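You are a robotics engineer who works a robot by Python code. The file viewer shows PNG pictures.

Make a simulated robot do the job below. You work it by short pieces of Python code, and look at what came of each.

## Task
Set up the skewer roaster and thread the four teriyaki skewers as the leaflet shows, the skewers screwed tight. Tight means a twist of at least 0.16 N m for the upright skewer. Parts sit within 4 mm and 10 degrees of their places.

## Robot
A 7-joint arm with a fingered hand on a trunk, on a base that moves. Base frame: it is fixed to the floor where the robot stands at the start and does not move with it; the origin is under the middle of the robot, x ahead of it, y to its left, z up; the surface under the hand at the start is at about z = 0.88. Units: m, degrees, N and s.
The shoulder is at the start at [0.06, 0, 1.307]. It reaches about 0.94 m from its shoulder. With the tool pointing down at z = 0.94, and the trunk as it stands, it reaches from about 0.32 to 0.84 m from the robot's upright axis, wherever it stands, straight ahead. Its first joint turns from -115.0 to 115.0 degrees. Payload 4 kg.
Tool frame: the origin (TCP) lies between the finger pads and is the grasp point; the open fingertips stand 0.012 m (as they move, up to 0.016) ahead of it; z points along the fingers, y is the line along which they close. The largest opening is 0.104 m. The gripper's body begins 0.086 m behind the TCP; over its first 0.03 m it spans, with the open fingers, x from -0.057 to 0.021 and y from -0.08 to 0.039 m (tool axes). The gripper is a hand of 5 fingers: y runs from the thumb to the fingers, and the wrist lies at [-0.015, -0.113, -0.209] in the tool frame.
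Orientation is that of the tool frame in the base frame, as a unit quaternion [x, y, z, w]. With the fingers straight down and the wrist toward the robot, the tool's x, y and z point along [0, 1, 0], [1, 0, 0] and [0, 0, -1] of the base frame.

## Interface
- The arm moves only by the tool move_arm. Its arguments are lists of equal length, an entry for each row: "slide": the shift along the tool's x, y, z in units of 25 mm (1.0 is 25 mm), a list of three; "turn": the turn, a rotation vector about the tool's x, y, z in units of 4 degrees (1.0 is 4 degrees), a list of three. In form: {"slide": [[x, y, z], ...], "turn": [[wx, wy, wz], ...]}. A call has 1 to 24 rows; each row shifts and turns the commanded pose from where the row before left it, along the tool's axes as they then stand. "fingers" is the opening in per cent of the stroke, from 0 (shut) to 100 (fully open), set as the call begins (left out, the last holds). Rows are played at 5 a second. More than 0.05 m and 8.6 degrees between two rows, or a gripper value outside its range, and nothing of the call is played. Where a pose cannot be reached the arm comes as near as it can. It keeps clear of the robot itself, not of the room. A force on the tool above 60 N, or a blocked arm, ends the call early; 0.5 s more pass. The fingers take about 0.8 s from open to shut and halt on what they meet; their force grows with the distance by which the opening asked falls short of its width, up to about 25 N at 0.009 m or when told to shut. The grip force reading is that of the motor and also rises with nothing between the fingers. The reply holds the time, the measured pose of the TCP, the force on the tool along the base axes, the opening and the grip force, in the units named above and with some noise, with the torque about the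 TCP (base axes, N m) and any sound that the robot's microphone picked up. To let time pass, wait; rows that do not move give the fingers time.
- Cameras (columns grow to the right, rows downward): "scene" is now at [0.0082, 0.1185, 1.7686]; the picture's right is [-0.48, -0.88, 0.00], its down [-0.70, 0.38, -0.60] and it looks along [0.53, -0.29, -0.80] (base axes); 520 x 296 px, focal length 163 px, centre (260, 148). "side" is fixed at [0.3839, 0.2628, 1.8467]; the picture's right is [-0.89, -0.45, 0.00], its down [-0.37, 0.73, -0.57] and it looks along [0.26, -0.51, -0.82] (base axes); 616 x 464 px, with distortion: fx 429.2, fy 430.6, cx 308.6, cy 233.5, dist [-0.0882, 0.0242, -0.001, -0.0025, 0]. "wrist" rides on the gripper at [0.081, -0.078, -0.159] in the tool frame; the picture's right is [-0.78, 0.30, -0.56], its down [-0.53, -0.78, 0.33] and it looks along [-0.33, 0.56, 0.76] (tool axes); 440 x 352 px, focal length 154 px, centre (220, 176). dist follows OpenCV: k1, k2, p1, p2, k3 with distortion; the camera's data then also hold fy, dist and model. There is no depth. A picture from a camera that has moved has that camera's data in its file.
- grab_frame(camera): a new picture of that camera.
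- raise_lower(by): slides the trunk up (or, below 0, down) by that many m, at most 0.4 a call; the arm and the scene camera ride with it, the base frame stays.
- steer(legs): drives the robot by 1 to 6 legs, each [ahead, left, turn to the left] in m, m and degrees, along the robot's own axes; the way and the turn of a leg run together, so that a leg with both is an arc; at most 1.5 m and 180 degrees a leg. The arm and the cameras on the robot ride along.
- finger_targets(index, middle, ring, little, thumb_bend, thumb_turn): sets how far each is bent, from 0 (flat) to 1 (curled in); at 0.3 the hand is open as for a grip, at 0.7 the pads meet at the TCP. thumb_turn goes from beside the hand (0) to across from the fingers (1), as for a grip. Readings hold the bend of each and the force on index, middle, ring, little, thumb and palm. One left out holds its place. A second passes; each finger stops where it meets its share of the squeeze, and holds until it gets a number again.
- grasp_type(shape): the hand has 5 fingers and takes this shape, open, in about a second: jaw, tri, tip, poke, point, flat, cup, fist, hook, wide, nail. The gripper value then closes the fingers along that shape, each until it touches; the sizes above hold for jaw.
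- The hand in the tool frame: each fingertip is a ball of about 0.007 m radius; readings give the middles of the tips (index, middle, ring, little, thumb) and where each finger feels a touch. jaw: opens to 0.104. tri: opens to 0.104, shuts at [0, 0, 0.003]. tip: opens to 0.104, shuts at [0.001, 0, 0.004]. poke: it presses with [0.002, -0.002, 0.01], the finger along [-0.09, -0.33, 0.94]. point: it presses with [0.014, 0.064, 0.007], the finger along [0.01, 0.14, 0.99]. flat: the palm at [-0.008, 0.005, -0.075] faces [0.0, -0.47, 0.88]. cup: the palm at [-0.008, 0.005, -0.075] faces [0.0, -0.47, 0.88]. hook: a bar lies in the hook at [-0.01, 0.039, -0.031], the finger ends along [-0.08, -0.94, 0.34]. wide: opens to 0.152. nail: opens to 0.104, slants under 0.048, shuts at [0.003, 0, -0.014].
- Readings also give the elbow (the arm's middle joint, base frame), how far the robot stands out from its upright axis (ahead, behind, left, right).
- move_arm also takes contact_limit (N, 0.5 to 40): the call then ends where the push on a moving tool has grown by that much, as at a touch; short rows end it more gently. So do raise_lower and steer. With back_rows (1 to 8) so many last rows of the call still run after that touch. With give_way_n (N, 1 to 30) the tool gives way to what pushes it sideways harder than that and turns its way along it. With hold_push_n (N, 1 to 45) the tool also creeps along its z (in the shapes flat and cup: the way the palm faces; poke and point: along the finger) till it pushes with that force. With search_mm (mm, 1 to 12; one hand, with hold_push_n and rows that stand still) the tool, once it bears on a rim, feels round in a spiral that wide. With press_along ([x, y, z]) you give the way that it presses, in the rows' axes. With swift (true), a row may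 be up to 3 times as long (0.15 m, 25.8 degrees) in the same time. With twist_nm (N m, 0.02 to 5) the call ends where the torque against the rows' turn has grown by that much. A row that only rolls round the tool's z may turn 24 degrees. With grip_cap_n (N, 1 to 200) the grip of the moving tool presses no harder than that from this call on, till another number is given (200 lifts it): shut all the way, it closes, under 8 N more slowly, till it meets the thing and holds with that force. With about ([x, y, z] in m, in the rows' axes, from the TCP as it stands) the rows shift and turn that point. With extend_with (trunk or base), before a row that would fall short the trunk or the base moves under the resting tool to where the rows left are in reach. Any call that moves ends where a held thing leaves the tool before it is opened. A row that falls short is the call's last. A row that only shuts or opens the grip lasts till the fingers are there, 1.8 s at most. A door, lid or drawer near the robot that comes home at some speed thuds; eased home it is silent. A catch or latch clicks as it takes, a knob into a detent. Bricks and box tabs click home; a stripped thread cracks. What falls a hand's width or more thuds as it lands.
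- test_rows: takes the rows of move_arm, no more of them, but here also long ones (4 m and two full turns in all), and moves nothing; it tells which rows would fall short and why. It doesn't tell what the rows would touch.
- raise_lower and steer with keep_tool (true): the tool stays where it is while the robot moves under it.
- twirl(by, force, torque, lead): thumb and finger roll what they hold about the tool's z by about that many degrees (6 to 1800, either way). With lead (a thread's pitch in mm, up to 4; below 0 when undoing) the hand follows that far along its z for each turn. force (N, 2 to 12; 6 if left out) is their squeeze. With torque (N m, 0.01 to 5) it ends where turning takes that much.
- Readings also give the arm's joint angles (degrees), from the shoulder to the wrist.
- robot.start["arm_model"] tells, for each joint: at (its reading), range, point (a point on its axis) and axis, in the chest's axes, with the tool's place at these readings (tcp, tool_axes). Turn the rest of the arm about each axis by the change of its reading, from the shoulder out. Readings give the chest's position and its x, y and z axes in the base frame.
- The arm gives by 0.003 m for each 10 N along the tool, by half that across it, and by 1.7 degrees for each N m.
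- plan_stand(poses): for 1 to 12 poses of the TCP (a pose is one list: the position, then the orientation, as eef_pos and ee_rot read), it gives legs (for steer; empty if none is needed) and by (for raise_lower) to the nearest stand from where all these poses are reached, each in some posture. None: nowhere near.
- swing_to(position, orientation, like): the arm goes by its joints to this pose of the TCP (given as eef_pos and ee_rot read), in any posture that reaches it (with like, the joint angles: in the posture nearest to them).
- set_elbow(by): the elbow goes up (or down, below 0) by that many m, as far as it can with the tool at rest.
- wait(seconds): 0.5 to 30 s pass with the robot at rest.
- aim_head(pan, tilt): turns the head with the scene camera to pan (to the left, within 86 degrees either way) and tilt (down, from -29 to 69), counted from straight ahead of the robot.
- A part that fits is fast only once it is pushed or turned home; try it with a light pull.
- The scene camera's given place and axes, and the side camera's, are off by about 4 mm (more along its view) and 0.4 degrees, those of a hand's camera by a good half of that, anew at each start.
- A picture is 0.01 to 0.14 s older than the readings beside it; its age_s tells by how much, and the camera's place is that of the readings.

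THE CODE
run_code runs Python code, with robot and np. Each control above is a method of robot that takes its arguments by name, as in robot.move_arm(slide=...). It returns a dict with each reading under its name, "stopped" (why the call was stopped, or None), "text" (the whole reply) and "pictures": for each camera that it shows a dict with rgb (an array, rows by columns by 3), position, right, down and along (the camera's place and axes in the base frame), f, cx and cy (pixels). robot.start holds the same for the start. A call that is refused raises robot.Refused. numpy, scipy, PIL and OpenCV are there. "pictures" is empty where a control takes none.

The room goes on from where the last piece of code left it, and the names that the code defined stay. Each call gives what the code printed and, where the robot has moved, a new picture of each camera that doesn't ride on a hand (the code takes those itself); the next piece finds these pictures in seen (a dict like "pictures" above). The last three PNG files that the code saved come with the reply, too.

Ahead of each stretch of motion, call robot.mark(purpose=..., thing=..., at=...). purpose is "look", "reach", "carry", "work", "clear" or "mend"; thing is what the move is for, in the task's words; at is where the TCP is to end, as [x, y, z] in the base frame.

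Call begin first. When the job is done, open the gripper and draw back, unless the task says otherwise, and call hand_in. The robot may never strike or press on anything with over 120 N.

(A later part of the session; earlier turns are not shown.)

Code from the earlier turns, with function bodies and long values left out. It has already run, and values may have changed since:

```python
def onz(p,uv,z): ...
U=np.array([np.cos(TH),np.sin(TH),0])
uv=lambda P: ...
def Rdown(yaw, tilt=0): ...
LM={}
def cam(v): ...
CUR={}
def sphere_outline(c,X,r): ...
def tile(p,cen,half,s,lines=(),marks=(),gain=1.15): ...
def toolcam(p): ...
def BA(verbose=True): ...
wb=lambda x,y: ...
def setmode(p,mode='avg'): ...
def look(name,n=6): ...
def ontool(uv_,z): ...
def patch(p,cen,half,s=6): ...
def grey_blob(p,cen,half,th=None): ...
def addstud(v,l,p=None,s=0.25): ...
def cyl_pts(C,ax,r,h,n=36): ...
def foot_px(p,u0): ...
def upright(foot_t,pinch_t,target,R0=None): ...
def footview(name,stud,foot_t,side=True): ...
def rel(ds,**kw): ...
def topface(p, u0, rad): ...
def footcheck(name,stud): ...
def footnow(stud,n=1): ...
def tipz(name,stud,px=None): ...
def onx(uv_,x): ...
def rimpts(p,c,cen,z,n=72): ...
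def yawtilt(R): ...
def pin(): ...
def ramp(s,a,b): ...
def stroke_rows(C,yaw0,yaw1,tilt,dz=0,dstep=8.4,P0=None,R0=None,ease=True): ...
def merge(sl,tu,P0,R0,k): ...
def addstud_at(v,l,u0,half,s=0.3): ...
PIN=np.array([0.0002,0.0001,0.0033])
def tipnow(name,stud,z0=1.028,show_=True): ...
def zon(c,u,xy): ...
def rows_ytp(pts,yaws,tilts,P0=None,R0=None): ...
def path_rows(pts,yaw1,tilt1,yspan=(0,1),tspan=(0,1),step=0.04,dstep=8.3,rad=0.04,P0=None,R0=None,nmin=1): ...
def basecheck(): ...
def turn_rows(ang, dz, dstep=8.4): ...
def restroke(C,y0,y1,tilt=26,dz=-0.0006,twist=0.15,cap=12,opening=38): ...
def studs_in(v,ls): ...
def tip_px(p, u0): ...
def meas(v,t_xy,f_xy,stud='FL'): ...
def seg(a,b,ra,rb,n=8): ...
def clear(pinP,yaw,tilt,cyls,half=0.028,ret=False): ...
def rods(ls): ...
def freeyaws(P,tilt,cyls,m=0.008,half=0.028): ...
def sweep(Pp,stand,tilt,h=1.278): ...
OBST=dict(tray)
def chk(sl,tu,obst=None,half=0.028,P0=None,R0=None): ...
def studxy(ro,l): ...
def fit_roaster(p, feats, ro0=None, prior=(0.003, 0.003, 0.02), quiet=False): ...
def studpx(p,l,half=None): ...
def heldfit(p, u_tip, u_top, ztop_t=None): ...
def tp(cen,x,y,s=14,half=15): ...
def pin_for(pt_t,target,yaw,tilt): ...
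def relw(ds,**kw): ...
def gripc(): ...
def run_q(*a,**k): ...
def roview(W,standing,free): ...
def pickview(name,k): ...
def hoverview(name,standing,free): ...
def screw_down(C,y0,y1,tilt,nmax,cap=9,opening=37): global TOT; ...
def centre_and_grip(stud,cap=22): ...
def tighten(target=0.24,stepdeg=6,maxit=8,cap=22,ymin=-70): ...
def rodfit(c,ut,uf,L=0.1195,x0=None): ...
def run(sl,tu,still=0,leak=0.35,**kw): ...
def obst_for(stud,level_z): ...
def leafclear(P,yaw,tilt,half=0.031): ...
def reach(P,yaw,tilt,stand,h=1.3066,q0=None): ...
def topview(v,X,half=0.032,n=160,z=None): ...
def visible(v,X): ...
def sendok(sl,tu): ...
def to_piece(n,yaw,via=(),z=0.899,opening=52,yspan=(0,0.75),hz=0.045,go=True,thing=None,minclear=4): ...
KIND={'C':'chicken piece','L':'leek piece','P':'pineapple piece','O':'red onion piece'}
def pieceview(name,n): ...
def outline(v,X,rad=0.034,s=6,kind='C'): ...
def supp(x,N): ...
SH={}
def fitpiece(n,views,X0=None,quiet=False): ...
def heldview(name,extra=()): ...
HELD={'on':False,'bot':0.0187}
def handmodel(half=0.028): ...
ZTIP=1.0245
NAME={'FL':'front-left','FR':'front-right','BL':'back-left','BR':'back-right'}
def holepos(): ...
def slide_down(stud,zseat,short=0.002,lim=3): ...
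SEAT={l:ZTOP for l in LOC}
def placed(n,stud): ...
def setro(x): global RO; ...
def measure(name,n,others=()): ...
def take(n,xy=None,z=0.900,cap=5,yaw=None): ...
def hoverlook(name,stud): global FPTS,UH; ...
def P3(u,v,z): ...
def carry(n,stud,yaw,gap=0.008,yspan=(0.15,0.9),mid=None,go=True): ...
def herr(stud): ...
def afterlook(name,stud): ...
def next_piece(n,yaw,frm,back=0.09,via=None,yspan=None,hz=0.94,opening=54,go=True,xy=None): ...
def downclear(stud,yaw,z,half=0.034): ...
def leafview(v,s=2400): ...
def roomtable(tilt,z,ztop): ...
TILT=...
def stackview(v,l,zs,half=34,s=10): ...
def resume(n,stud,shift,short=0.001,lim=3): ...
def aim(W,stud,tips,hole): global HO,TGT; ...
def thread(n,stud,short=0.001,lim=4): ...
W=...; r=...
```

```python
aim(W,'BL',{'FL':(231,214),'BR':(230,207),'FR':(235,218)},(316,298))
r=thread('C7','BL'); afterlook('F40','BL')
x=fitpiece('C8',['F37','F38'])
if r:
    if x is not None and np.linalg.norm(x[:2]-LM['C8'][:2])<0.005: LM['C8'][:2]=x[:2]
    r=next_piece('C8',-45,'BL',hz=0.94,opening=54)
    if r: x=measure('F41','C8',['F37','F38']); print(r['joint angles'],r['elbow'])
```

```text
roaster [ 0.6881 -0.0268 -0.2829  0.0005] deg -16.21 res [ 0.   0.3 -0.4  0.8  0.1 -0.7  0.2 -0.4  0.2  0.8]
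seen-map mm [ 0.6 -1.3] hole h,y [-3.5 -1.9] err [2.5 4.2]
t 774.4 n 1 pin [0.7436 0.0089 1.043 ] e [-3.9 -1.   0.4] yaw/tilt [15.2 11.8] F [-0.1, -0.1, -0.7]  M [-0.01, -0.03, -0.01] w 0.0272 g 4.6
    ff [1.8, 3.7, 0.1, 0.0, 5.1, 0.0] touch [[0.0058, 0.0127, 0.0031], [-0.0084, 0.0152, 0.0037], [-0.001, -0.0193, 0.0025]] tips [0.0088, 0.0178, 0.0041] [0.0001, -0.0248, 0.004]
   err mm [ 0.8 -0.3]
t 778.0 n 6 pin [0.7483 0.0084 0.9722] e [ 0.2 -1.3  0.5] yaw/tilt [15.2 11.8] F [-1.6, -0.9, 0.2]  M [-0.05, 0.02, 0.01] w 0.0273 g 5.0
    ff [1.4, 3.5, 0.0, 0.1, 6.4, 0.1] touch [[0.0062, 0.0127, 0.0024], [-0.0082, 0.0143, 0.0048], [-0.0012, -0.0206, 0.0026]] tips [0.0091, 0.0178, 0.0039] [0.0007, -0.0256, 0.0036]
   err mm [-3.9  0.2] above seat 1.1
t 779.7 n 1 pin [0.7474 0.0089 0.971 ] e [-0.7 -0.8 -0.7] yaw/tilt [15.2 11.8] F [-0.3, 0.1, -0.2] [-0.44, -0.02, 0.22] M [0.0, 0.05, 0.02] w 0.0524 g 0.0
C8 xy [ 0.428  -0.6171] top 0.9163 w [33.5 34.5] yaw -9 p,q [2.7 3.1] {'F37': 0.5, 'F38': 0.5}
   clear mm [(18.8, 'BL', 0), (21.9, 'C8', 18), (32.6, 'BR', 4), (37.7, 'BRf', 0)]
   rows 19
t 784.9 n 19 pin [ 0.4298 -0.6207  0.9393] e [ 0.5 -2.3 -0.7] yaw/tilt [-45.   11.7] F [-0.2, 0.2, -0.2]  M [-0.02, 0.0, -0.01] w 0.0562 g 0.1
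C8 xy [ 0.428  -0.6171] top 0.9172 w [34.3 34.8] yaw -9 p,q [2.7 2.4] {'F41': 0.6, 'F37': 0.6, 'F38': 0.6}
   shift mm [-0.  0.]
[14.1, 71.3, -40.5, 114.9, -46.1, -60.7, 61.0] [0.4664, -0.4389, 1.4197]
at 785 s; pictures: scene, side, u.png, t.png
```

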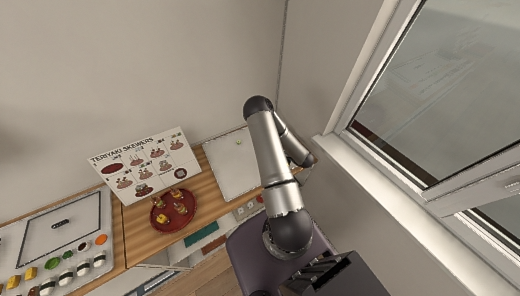

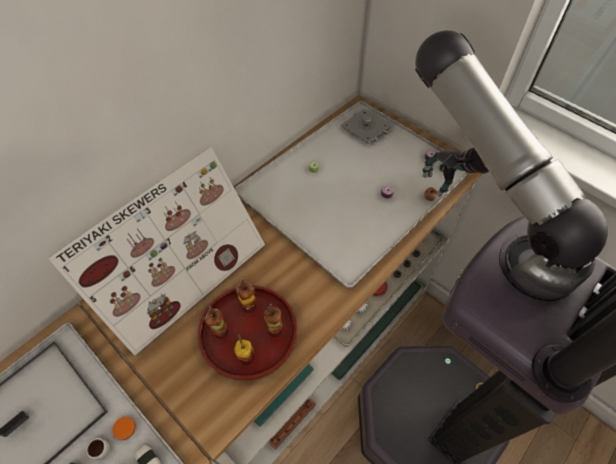

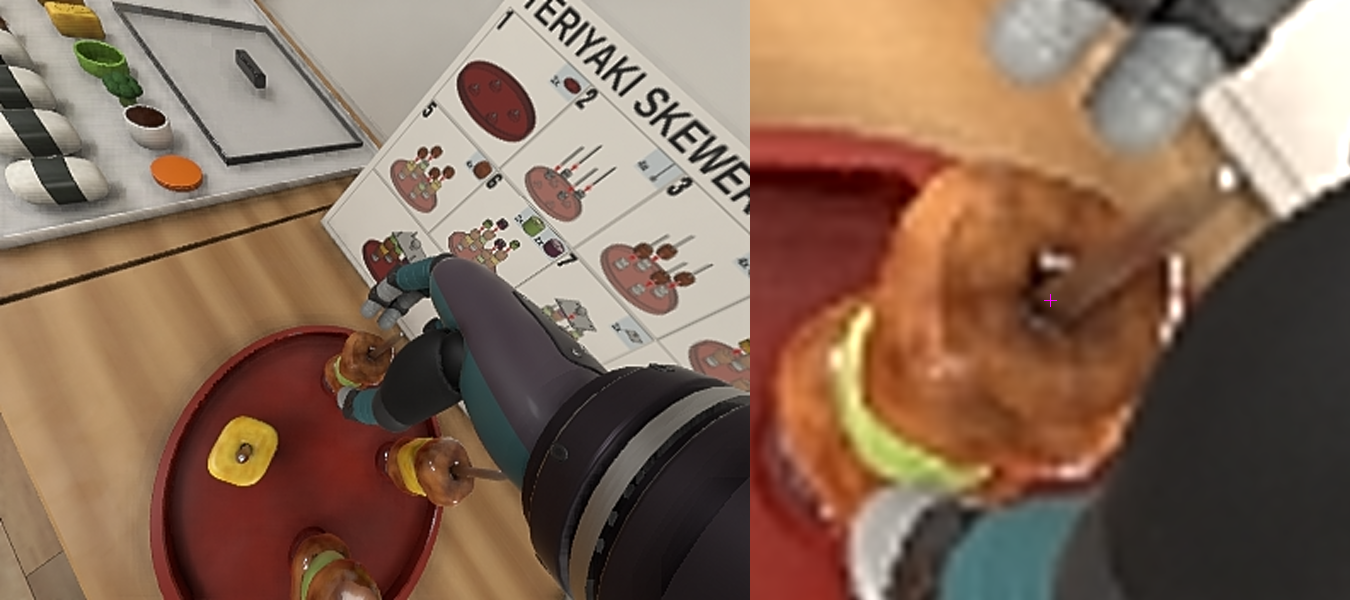

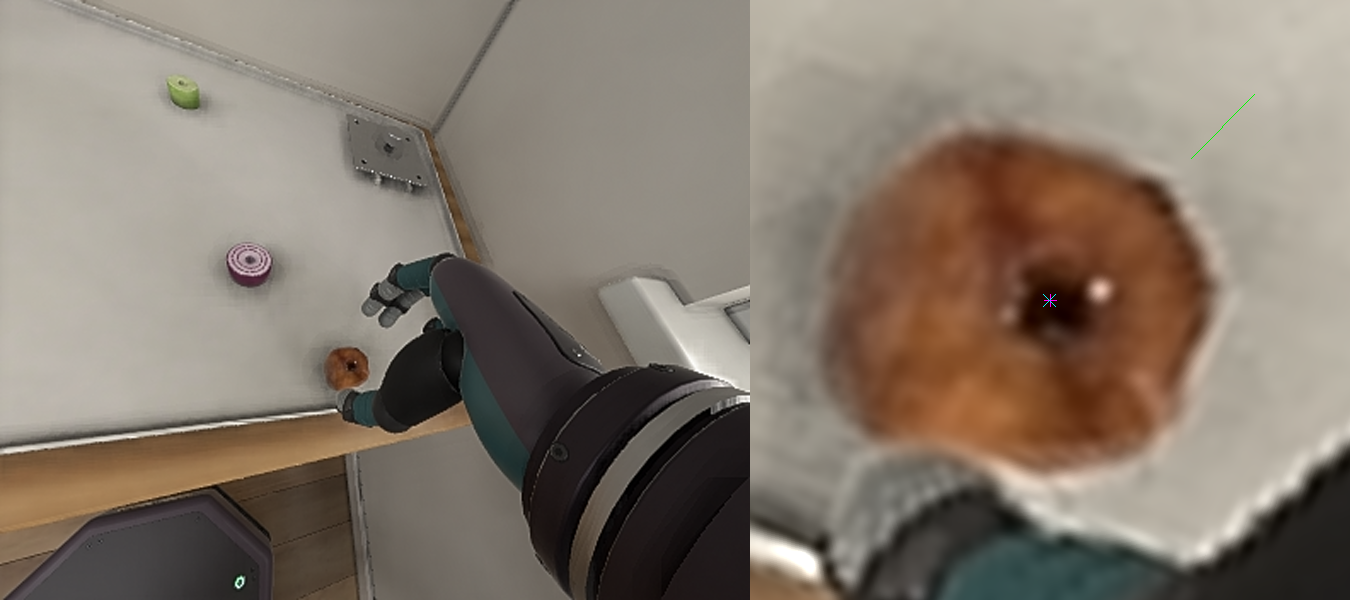

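```python
k=440/750
for v,pp in (('F41',[(20,447),(170,430),(320,411)]),('F37',[(270,592),(370,521),(470,446)])):
    for z in (0.885,0.89,0.895):
        print(v,z,[uv(X).round(4).tolist() for X in onz(cam(v),np.array(pp)*k,z)])
for y in (-45,-60,-75):
    Cc,rr=handmodel(0.036); X=np.r_[0.428,-0.617,0.8995]+0.0018*Rdown(y,TILT)[:,1]+(Cc-PIN)@Rdown(y,TILT).T; low=X[:,2]-rr<0.9
    print(y,(X@U-rr)[low].min().round(4),(X[:,2]-rr).min().round(4))
```

```text
F41 0.885 [[0.566, -0.2702], [0.5649, -0.3381], [0.5648, -0.4369]]
F41 0.89 [[0.5657, -0.2728], [0.5646, -0.3392], [0.5645, -0.4358]]
F41 0.895 [[0.5654, -0.2753], [0.5643, -0.3402], [0.5642, -0.4347]]
F37 0.885 [[0.5634, -0.4164], [0.5613, -0.4875], [0.5606, -0.6009]]
F37 0.89 [[0.5652, -0.4166], [0.5631, -0.4863], [0.5625, -0.5972]]
F37 0.895 [[0.567, -0.4169], [0.5649, -0.485], [0.5643, -0.5935]]
-45 0.5539 0.8894
-60 0.5589 0.8894
-75 0.5658 0.8894
at 785 s; pictures: none, as the robot has not moved
```

```python
r=take('C8',(0.4279,-0.6173),z=0.8995,yaw=-85)
if r:
    look('F42')
    r=carry('C8','FL',15,mid=P3(0.62,-0.02,1.075),yspan=(0.08,0.92))
    if r: W=hoverlook('F43','FL'); print(r['joint angles'],r['elbow'])
```

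```text
clear mm [(54.6, 'L4', 7), (87.2, 'O2', 7), (90.6, 'O1', 0), (148.2, 'sill', 0)]
t 787.0 n 8 pin [ 0.4272 -0.6178  0.9008] e [-0.5 -0.6  1.3] yaw/tilt [-85.   12.3] F [-0.6, 0.3, 0.5]  M [0.0, -0.01, -0.02] w 0.0562 g 0.0
   off h,y,z 0.7 1.3 -1.3
t 788.7 n 1 pin [ 0.4272 -0.6175  0.9007] e [-0.5 -0.3  1.2] yaw/tilt [-84.9  12.3] F [0.0, 0.3, 0.0] [-0.12, 0.08, 0.03] M [-0.02, 0.02, -0.01] w 0.0301 g 5.1
    ff [2.2, 2.8, 0.0, 0.1, 4.8, 0.1] touch [[0.0075, 0.0173, 0.0043], [-0.0062, 0.0176, 0.0051], [0.0021, -0.0173, 0.0032]] tips [0.0091, 0.0219, 0.004] [-0.0007, -0.0244, 0.0035]
   clear mm [(5.5, 'FL', 17), (21.8, 'FR', 15), (56.6, 'BL', 17), (61.7, 'FRf', 15)]
   rows 18
t 793.7 n 18 pin [0.6571 0.0294 1.0518] e [-1.5 -1.6  1.1] yaw/tilt [14.9 11.7] F [-0.5, 0.2, -0.4]  M [0.04, 0.02, 0.02] w 0.029 g 5.1
    ff [2.5, 3.0, 0.0, 0.0, 4.9, 0.0] touch [[0.0068, 0.0174, 0.0041], [-0.0056, 0.0165, 0.0045], [0.0018, -0.0179, 0.0036]] tips [0.0074, 0.0216, 0.0041] [0.0013, -0.0247, 0.0031]
['BL', 'BR', 'FR']
[-52.5, 44.2, -7.2, 104.7, -29.1, -8.7, 50.4] [0.3879, -0.1231, 1.5586]
at 794 s; pictures: scene, side, t.png
```

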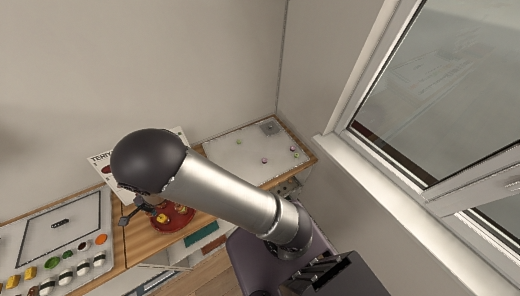

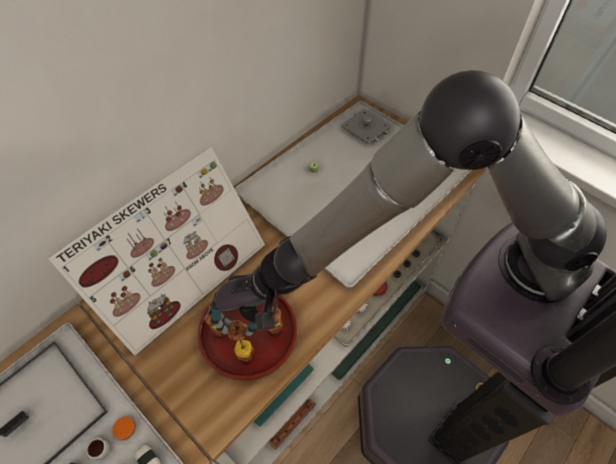

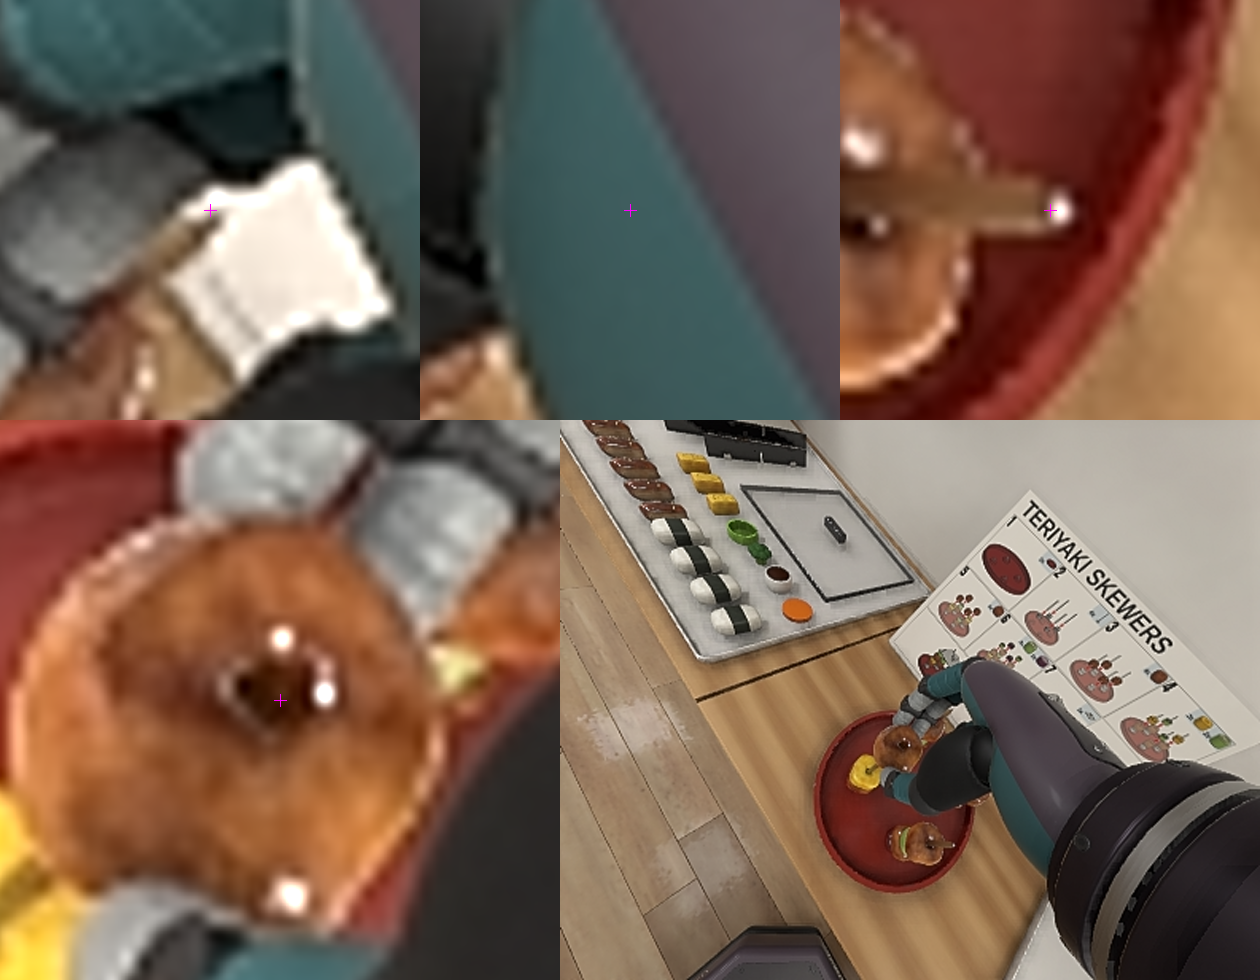

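```python
aim(W,'FL',{'BL':(220,214),'FR':(218,211)},(274,270))
for y in (15,): d=downclear('FL',y,0.974,half=0.034); print('room',round(d[0]*1000,1),d[1])
r=thread('C8','FL'); afterlook('F44','FL')
for v,p in (('F37',(152,406)),('F41',(250,260))): print('O1',v,onz(cam(v),[np.array(p)*k],0.902)[0].round(4))
for v,p in (('F37',(414,325)),('F33',(450,446))): print('O2',v,onz(cam(v),[np.array(p)*k],0.902)[0].round(4))
for v,pp in (('F37',[(345,125),(380,190),(415,255)]),('F33',[(325,170),(370,250),(425,335)])): print('rim',v,[uv(X).round(3).tolist() for X in onz(cam(v),np.array(pp)*k,0.893)])
if r:
    LM['O1'][:2]=0.5*(onz(cam('F37'),[np.array((152,406))*k],0.902)[0][:2]+onz(cam('F41'),[np.array((250,260))*k],0.902)[0][:2])
    r=next_piece('O1',-45,'FL',hz=0.932,opening=54)
    if r: x=measure('F45','O1'); print(r['joint angles'],r['elbow'],LM['O1'])
```

```text
roaster [ 0.6879 -0.0263 -0.288  -0.    ] deg -16.5 res [-0.2 -0.2  0.1  0.1  0.1 -0.3 -0.3 -0.1]
seen-map mm [ 0.6 -0.9] hole h,y [ 0.8 -1.2] err [1.4 0.4]
room 19.5 BLf
t 797.4 n 7 pin [0.657  0.0307 0.974 ] e [-2.6 -0.6  0.4] yaw/tilt [14.9 11.7] F [0.7, 0.1, 0.5]  M [-0.02, 0.0, 0.01] w 0.0291 g 4.4
    ff [2.4, 2.7, 0.0, 0.0, 4.8, 0.0] touch [[0.0074, 0.0164, 0.0034], [-0.006, 0.0157, 0.0049], [0.0012, -0.0199, 0.0024]] tips [0.0088, 0.0207, 0.0038] [-0.0006, -0.0246, 0.0032]
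   err mm [ 1.5 -0.9] above seat 0.3
t 798.9 n 1 pin [0.6568 0.0307 0.974 ] e [-2.8 -0.6  0.4] yaw/tilt [14.9 11.7] F [0.0, -0.1, -0.1] [-0.08, 0.03, -0.11] M [-0.03, -0.02, -0.03] w 0.0514 g 0.0
O1 F37 [ 0.544  -0.5721  0.902 ]
O1 F41 [ 0.5444 -0.5719  0.902 ]
O2 F37 [ 0.4735 -0.7724  0.902 ]
O2 F33 [ 0.474  -0.7729  0.902 ]
rim F37 [[1.011, -0.649], [0.879, -0.649], [0.771, -0.649]]
rim F33 [[1.011, -0.648], [0.888, -0.64], [0.776, -0.641]]
   clear mm [(18.8, 'BLf', 0), (21.1, 'FL', 0), (22.8, 'O1', 16), (25.6, 'BL', 1)]
   rows 17
t 803.0 n 17 pin [ 0.5447 -0.5774  0.9352] e [-0.8 -4.1  3.2] yaw/tilt [-44.9  12. ] F [0.1, 0.1, -0.2]  M [-0.01, 0.02, 0.01] w 0.0556 g 0.1
O1 no view
[7.6, 64.5, -26.6, 111.0, -36.5, -41.8, 57.9] [0.4708, -0.4014, 1.4593] [ 0.5442 -0.572   0.903 ]
at 803 s; pictures: scene, side, u.png, t.png
```

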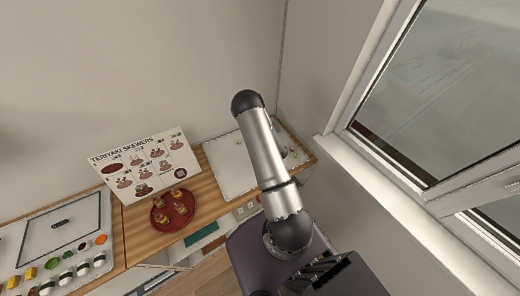

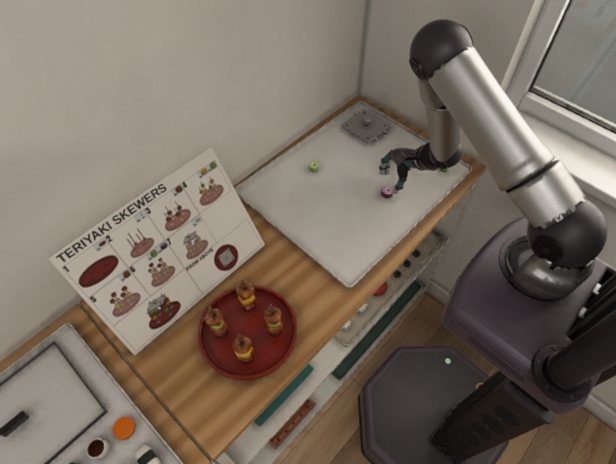

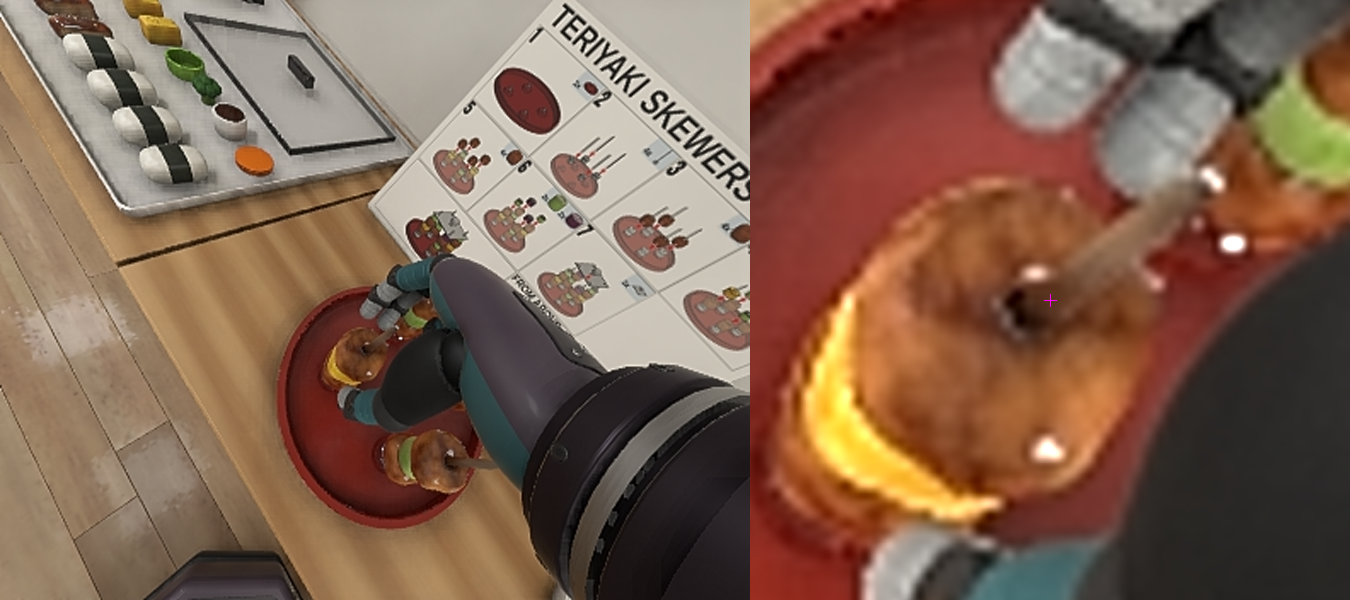

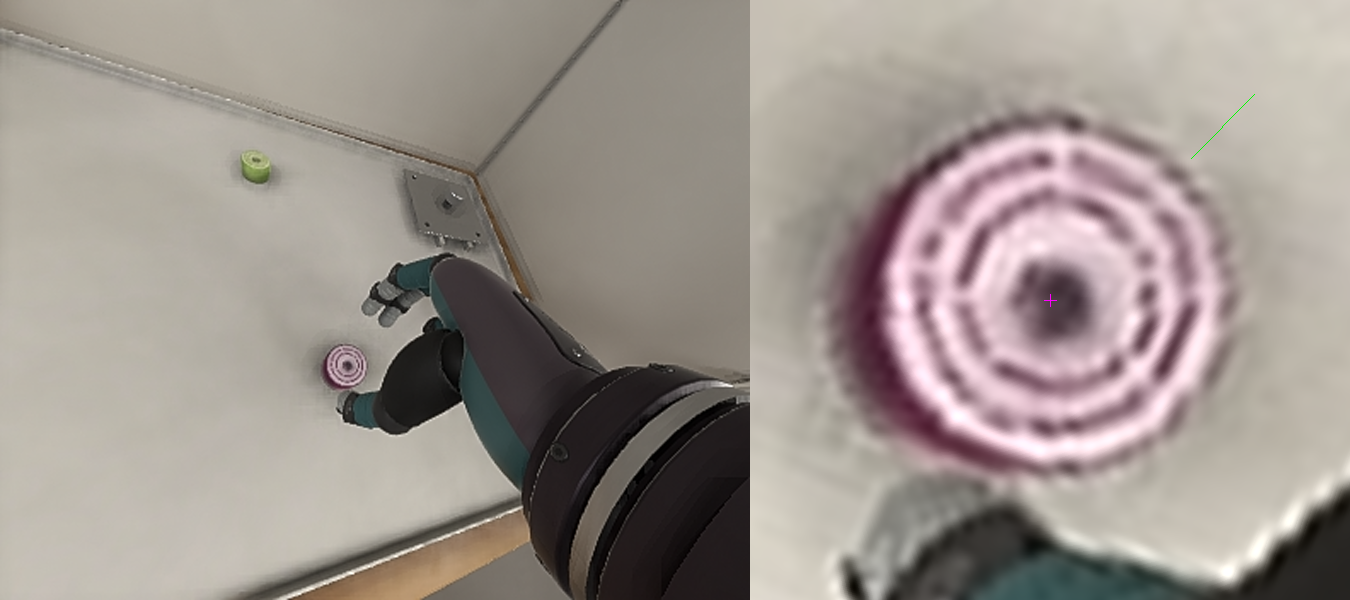

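```python
r=take('O1',(0.5447,-0.5725),z=0.895)
if r:
    r=carry('O1','FR',-25,mid=P3(0.64,0.0,1.06))
    if r: W=hoverlook('F46','FR'); print(r['joint angles'],r['elbow'],SEAT)
```

```text
clear mm [(128.0, 'O2', 3), (133.6, 'L4', 3), (160.9, 'plate', 3), (174.8, 'L3', 3)]
t 805.1 n 4 pin [ 0.5461 -0.5715  0.8969] e [-0.5 -0.9  1.9] yaw/tilt [-44.9  12. ] F [-0.5, 0.2, 0.9]  M [-0.02, 0.04, 0.03] w 0.0556 g 0.0
   off h,y,z -1.7 1.5 -1.9
t 806.8 n 1 pin [ 0.546  -0.5714  0.8971] e [-0.6 -0.8  2.1] yaw/tilt [-44.9  12. ] F [0.1, -0.4, 0.0] [-0.18, 0.11, 0.12] M [0.02, -0.01, -0.02] w 0.0283 g 3.2
    ff [1.2, 3.3, 0.1, 0.1, 3.9, 0.0] touch [[0.0075, 0.0141, 0.0029], [-0.0063, 0.0151, 0.0043], [0.0015, -0.0193, 0.0027]] tips [0.0089, 0.0199, 0.004] [0.0005, -0.0251, 0.0023]
   clear mm [(5.5, 'FR', 14), (47.0, 'FRf', 14), (56.8, 'BR', 14), (69.4, 'BRf', 14)]
   rows 15
t 811.3 n 15 pin [ 0.6315 -0.0564  1.0468] e [-1.7  0.2 -0.3] yaw/tilt [-24.8  12. ] F [-0.2, 0.4, 0.1]  M [-0.03, -0.01, -0.03] w 0.0268 g 5.4
    ff [1.9, 3.8, 0.0, 0.1, 5.1, 0.0] touch [[0.007, 0.0133, 0.0039], [-0.0064, 0.0145, 0.0052], [0.0007, -0.0188, 0.0029]] tips [0.0094, 0.0188, 0.0045] [0.0002, -0.0243, 0.0027]
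['FL', 'BL', 'BR']
[-83.6, 49.4, -40.0, 115.0, 24.1, -2.6, 48.6] [0.295, -0.0208, 1.5359] {'FL': 0.9835, 'BL': 0.9835, 'BR': 0.9835, 'FR': 0.9835}
at 811 s; pictures: scene, side, t.png
```

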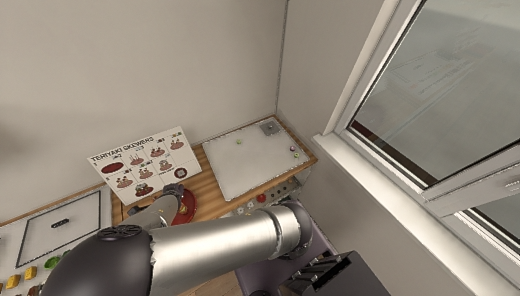

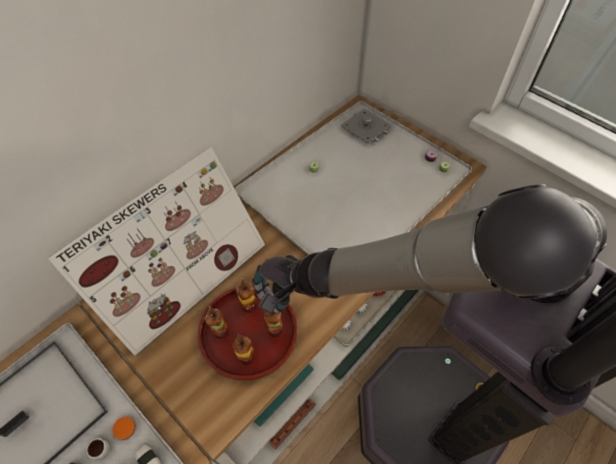

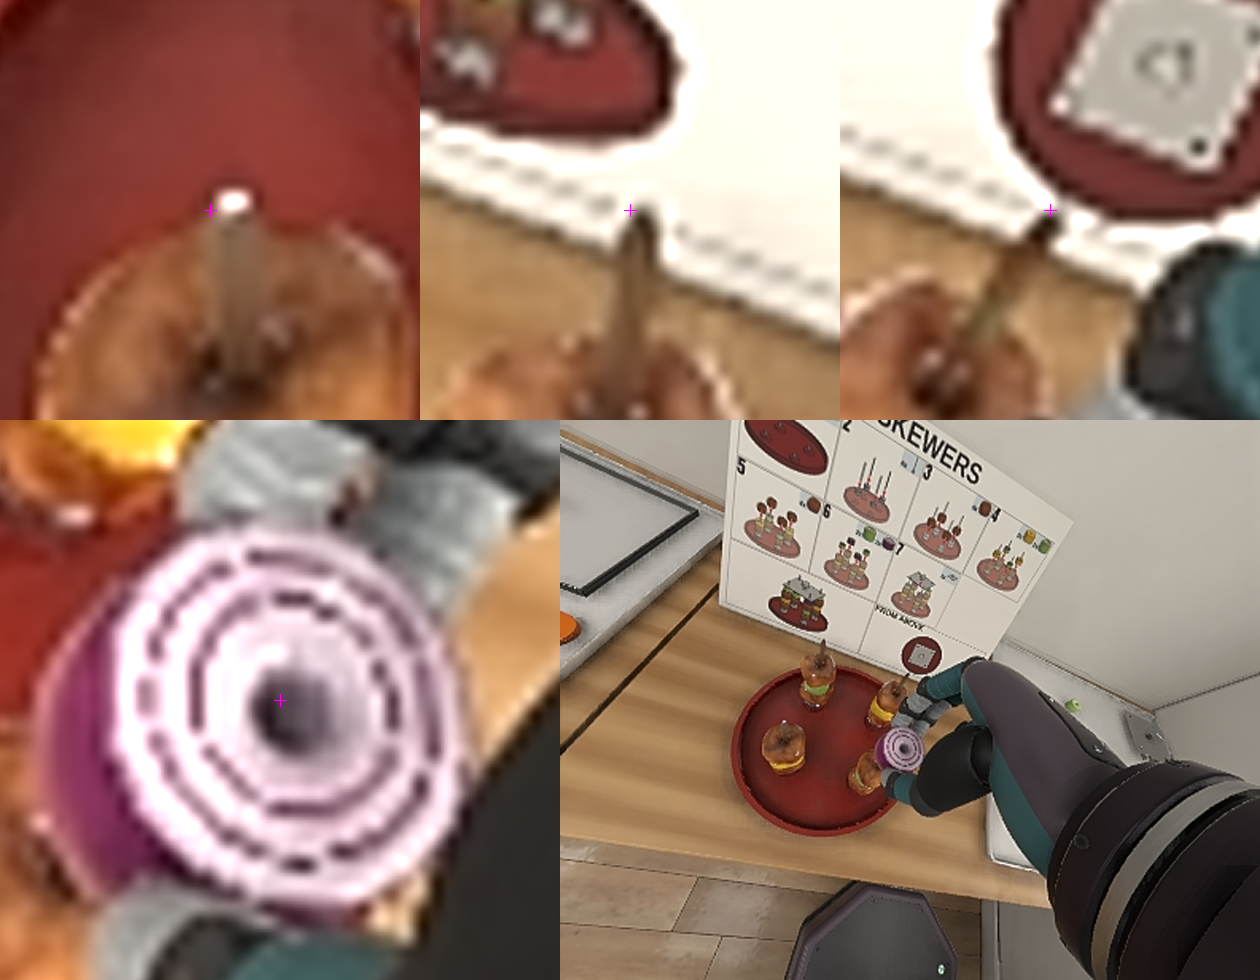

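```python
aim(W,'FR',{'FL':(232,202),'BL':(222,212),'BR':(213,213)},(283,289))
r=thread('O1','FR'); afterlook('F47','FR')
if r:
    LM['L3'][:2]=(0.7812,-0.5642)
    r=next_piece('L3',-35,'FR',back=0.06,hz=0.932,opening=50,via=[pin()-CUR['R'][:,2]*0.065,P3(0.72,-0.05,1.04)])
    if r: x=measure('F48','L3',['F24','F30']); print(r['joint angles'],r['elbow'])
```

```text
roaster [ 0.6881 -0.0267 -0.2857 -0.0005] deg -16.37 res [-0.7  0.6  0.2 -0.3  0.9 -0.7  0.2 -0.3 -0.1 -0.8]
seen-map mm [ 0.7 -1.3] hole h,y [-0.5 -2.4] err [ 2.7 -0.4]
t 812.2 n 1 pin [ 0.6329 -0.058   1.0442] e [-3.1 -0.9  0.8] yaw/tilt [-25.   11.8] F [0.0, -0.2, 0.3]  M [0.0, 0.01, -0.02] w 0.0265 g 4.5
    ff [1.7, 3.2, 0.0, 0.0, 4.9, 0.1] touch [[0.0065, 0.0141, 0.004], [-0.0075, 0.0154, 0.0042], [0.0012, -0.0193, 0.004]] tips [0.0077, 0.0194, 0.005] [0.0002, -0.0243, 0.0027]
   err mm [1.3 1.1]
t 814.6 n 4 pin [ 0.6355 -0.058   0.9985] e [-1.4 -1.7  0.2] yaw/tilt [-25.   11.8] F [-0.2, 0.5, -0.1]  M [-0.02, 0.01, -0.02] w 0.0244 g 4.6
    ff [1.1, 3.2, 0.0, 0.0, 5.1, 0.0] touch [[0.0068, 0.0139, 0.0039], [-0.0068, 0.0142, 0.0051], [0.0011, -0.019, 0.0038]] tips [0.0091, 0.0197, 0.0044] [-0.0009, -0.0247, 0.0037]
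   err mm [-1.3  1.1] above seat 0.4
t 816.3 n 1 pin [ 0.6349 -0.0568  0.9976] e [-2.  -0.5 -0.7] yaw/tilt [-25.   11.9] F [0.1, 0.7, 0.7] [-0.12, 0.21, -0.05] M [0.04, -0.04, 0.01] w 0.0521 g 0.0
   clear mm [(19.5, 'FR', 1), (22.6, 'L3', 14), (25.7, 'BR', 0), (28.4, 'BRf', 0)]
   rows 15
t 820.7 n 15 pin [ 0.7823 -0.5645  0.935 ] e [-0.4  0.7  3. ] yaw/tilt [-34.7  11.9] F [0.0, -0.1, 0.6]  M [0.0, 0.04, 0.0] w 0.0523 g 0.1
L3 xy [ 0.7814 -0.565 ] top 0.9026 w [30.8 30.7] yaw -46 p,q [2. 8.] {'F48': 0.3, 'F24': 0.3, 'F30': 0.2}
   shift mm [ 0.2 -0.8]
[21.1, 72.1, 12.7, 71.2, -39.7, 0.0, 39.3] [0.4477, -0.4741, 1.4127]
at 821 s; pictures: scene, side, u.png, t.png
```

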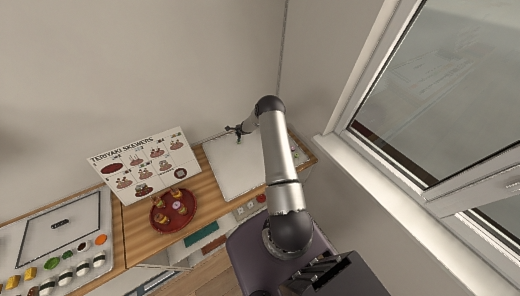

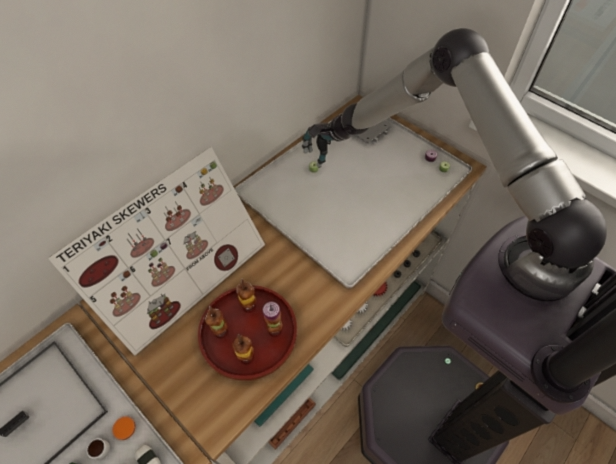

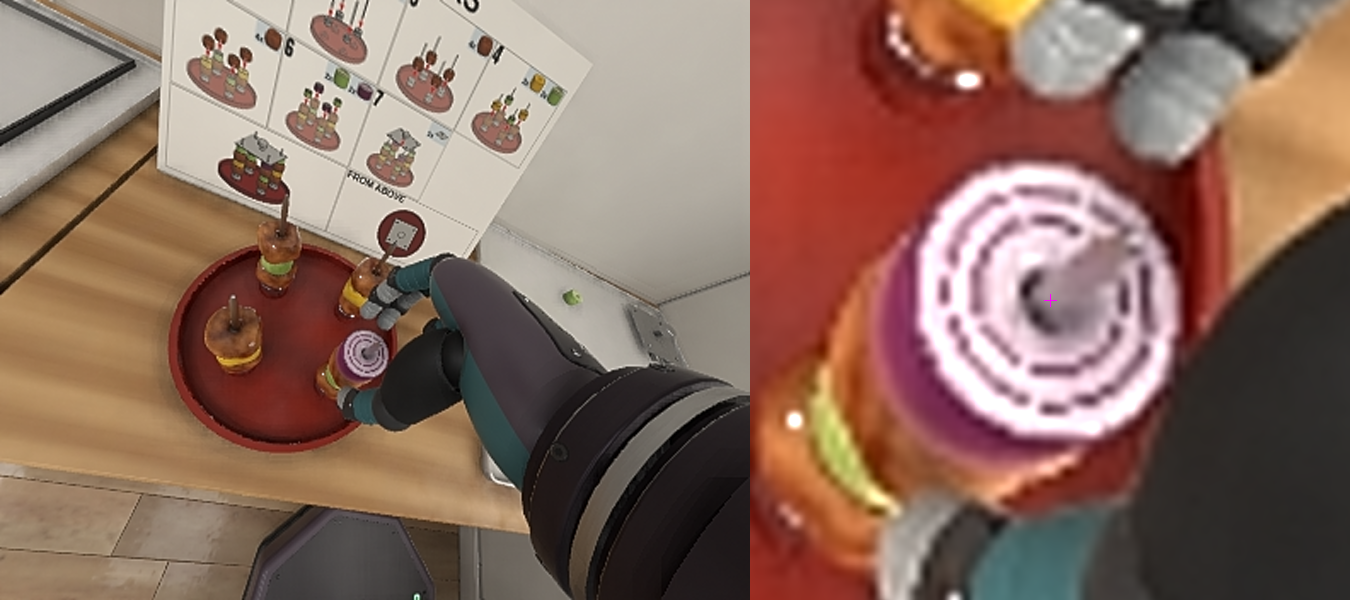

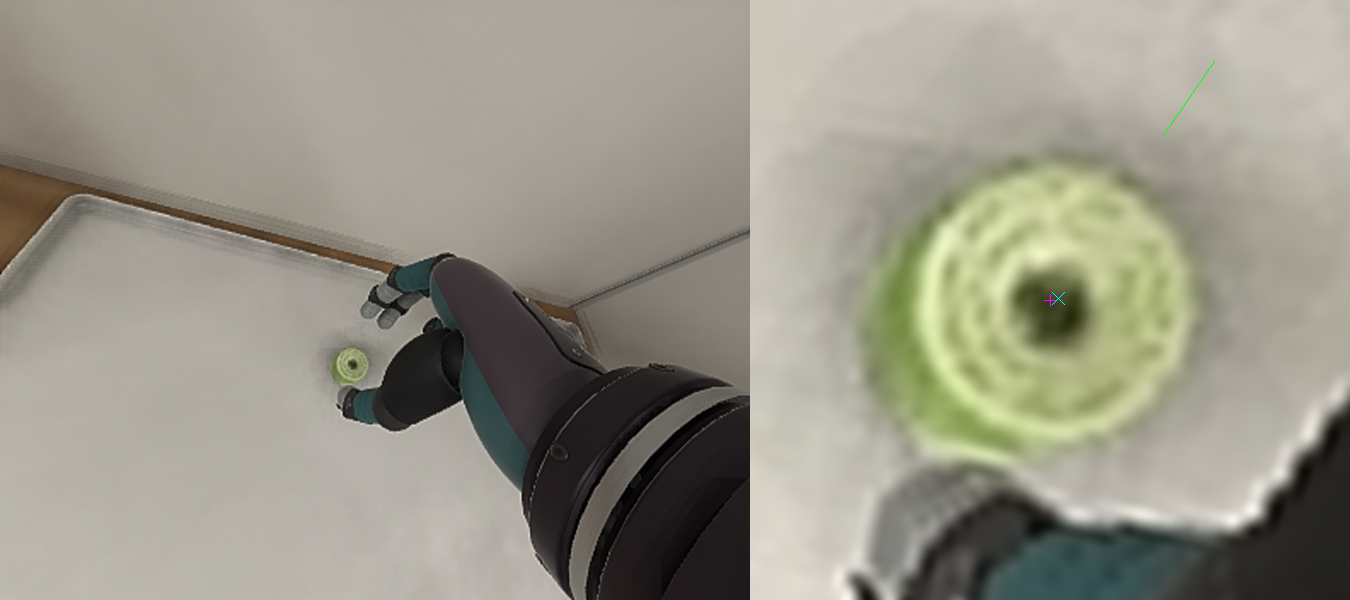

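```python
r=take('L3',(0.7812,-0.5647),z=0.8945)
if r:
    r=carry('L3','BR',-15,mid=P3(0.76,-0.02,1.06))
    if r: W=hoverlook('F49','BR'); print(r['joint angles'],r['elbow'])
```

```text
clear mm [(84.6, 'backwall', 1), (121.4, 'plate', 3), (168.8, 'knob', 3), (201.0, 'leaflet', 3)]
t 821.9 n 4 pin [ 0.7842 -0.5679  0.8966] e [ 1.2 -1.7  2.1] yaw/tilt [-34.8  11.9] F [0.1, -0.5, 0.1]  M [0.0, -0.01, 0.02] w 0.0523 g 0.0
   off h,y,z 1.0 -2.5 -2.1
t 824.0 n 1 pin [ 0.7842 -0.5676  0.8963] e [ 1.2 -1.4  1.8] yaw/tilt [-34.8  11.9] F [0.4, -0.2, 0.4] [-0.09, 0.12, 0.02] M [0.01, -0.01, 0.01] w 0.0191 g 5.2
    ff [3.0, 2.5, 0.0, 0.1, 5.3, 0.1] touch [[0.0058, 0.0108, 0.0034], [-0.0078, 0.011, 0.0041], [-0.0017, -0.0142, 0.0033]] tips [0.0085, 0.0154, 0.0045] [-0.0002, -0.0196, 0.0029]
   clear mm [(5.5, 'BR', 13), (47.0, 'BRf', 13), (56.4, 'FRf', 13), (59.3, 'FR', 13)]
   rows 14
t 828.3 n 14 pin [ 0.7173 -0.0822  1.0464] e [-2.3 -0.5  0.1] yaw/tilt [-15.1  11.8] F [0.4, 0.1, -0.5]  M [0.01, 0.02, -0.01] w 0.0191 g 5.4
    ff [3.0, 2.4, 0.0, 0.0, 5.1, 0.0] touch [[0.0064, 0.0104, 0.0038], [-0.0077, 0.0117, 0.0037], [-0.0018, -0.0145, 0.0034]] tips [0.0085, 0.0154, 0.0045] [0.0002, -0.0188, 0.0027]
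['FL', 'BL', 'FR']
[-57.4, 48.4, -23.9, 103.4, -2.6, -4.4, 50.5] [0.3899, -0.0978, 1.5336]
at 828 s; pictures: scene, side, t.png
```

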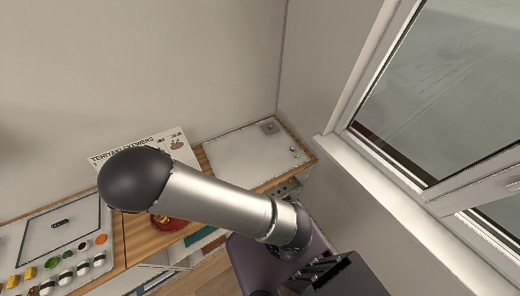

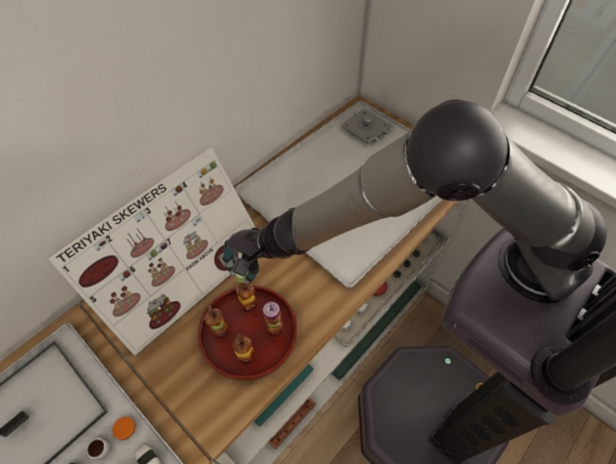

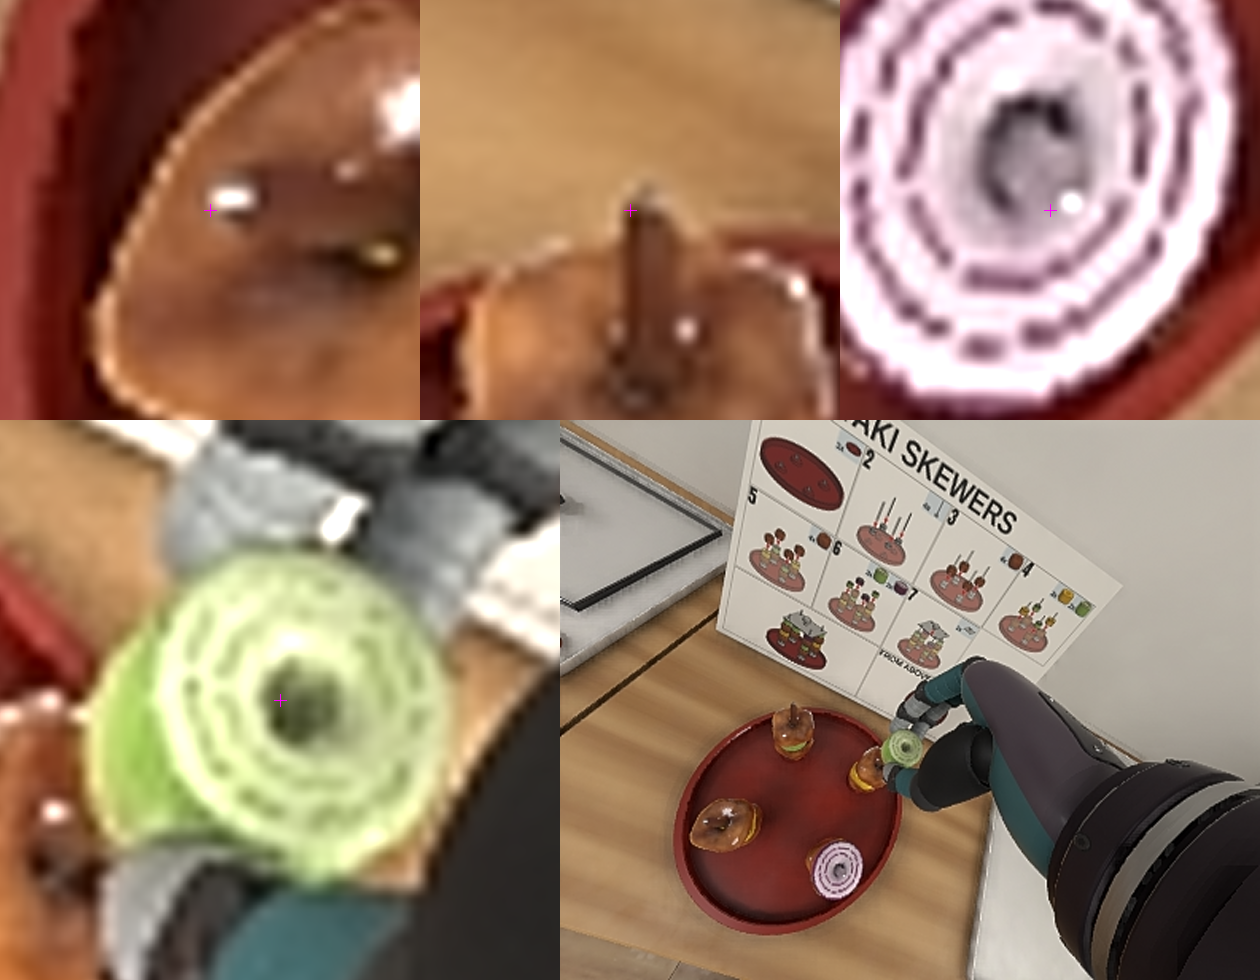

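```python
setro([0.688,-0.0263,-0.2858])
aim(W,'BR',{'FL':(228,198),'BL':(224,196),'FR':(231,203)},(300,288))
r=thread('L3','BR'); afterlook('F50','BR')
if r:
    LM['L4'][:2]=(0.4234,-0.7459); LM['O2'][:2]=(0.4737,-0.7726); OBST['O2']=(0.4737,-0.7726,0.904,0.018); OBST['L4']=(0.4234,-0.7459,0.904,0.016)
    r=next_piece('L4',-85,'BR',back=0.065,hz=0.932,opening=50)
    if r: x=measure('F51','L4',['F33']); print(r['joint angles'],r['elbow'])
```

```text
roaster [ 0.6881 -0.0264 -0.2853  0.0008] deg -16.35 res [ 0.3  0.1  0.1  1.  -0.6 -0.6  0.  -0.   0.   1.1]
seen-map mm [ 0.2 -0. ] hole h,y [-1.9 -1.7] err [3.3 1.4]
t 829.0 n 1 pin [ 0.7199 -0.0791  1.0413] e [-3.1  1.1 -0.9] yaw/tilt [-15.1  11.8] F [0.3, 0.4, -0.1]  M [-0.03, 0.02, 0.01] w 0.0196 g 5.4
    ff [3.3, 2.1, 0.0, 0.1, 5.2, 0.0] touch [[0.0065, 0.0097, 0.004], [-0.0081, 0.0117, 0.0035], [-0.0031, -0.0141, 0.0035]] tips [0.0094, 0.0137, 0.004] [-0.0007, -0.0195, 0.0023]
   err mm [ 0.7 -1.7]
t 832.1 n 4 pin [ 0.7219 -0.0794  1.    ] e [-1.6  2.   0.8] yaw/tilt [-15.1  11.7] F [-2.6, 2.4, 0.1]  M [0.01, 0.0, 0.02] w 0.0186 g 4.8
    ff [2.7, 1.2, 0.0, 0.1, 6.1, 0.0] touch [[0.0072, 0.0094, 0.0043], [-0.0087, 0.0107, 0.0048], [-0.0014, -0.0144, 0.0027]] tips [0.0094, 0.0137, 0.004] [-0.001, -0.0209, 0.0026]
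    STOP stopped in row 4: the force on the tool changed by as much as was asked; the commanded pose now lies on the ro
   err mm [-1.3 -1.4] above seat 2.7
t 833.8 n 1 pin [ 0.7231 -0.0819  0.9998] e [ 1.2 -2.5 -0.2] yaw/tilt [-15.1  11.8] F [-0.6, -0.2, 1.0] [-0.51, 0.55, 0.2] M [0.03, 0.04, 0.02] w 0.0525 g 0.1
   clear mm [(17.7, 'BR', 0), (25.1, 'L4', 18), (28.8, 'FRf', 0), (28.8, 'O2', 18)]
   rows 19
t 838.9 n 19 pin [ 0.4252 -0.7496  0.9304] e [ 1.6 -1.9 -1.6] yaw/tilt [-85.   12.1] F [0.0, -0.3, -0.1]  M [0.01, -0.02, -0.01] w 0.0525 g 0.0
L4 xy [ 0.4216 -0.7471] top 0.9005 w [31.5 31.4] yaw -66 p,q [2.  8.4] {'F51': 0.4, 'F33': 0.5}
   shift mm [-1.8 -1.2]
[27.7, 66.0, -24.8, 100.6, -23.7, -24.4, 65.5] [0.4111, -0.4908, 1.4456]
at 839 s; pictures: scene, side, u.png, t.png
```

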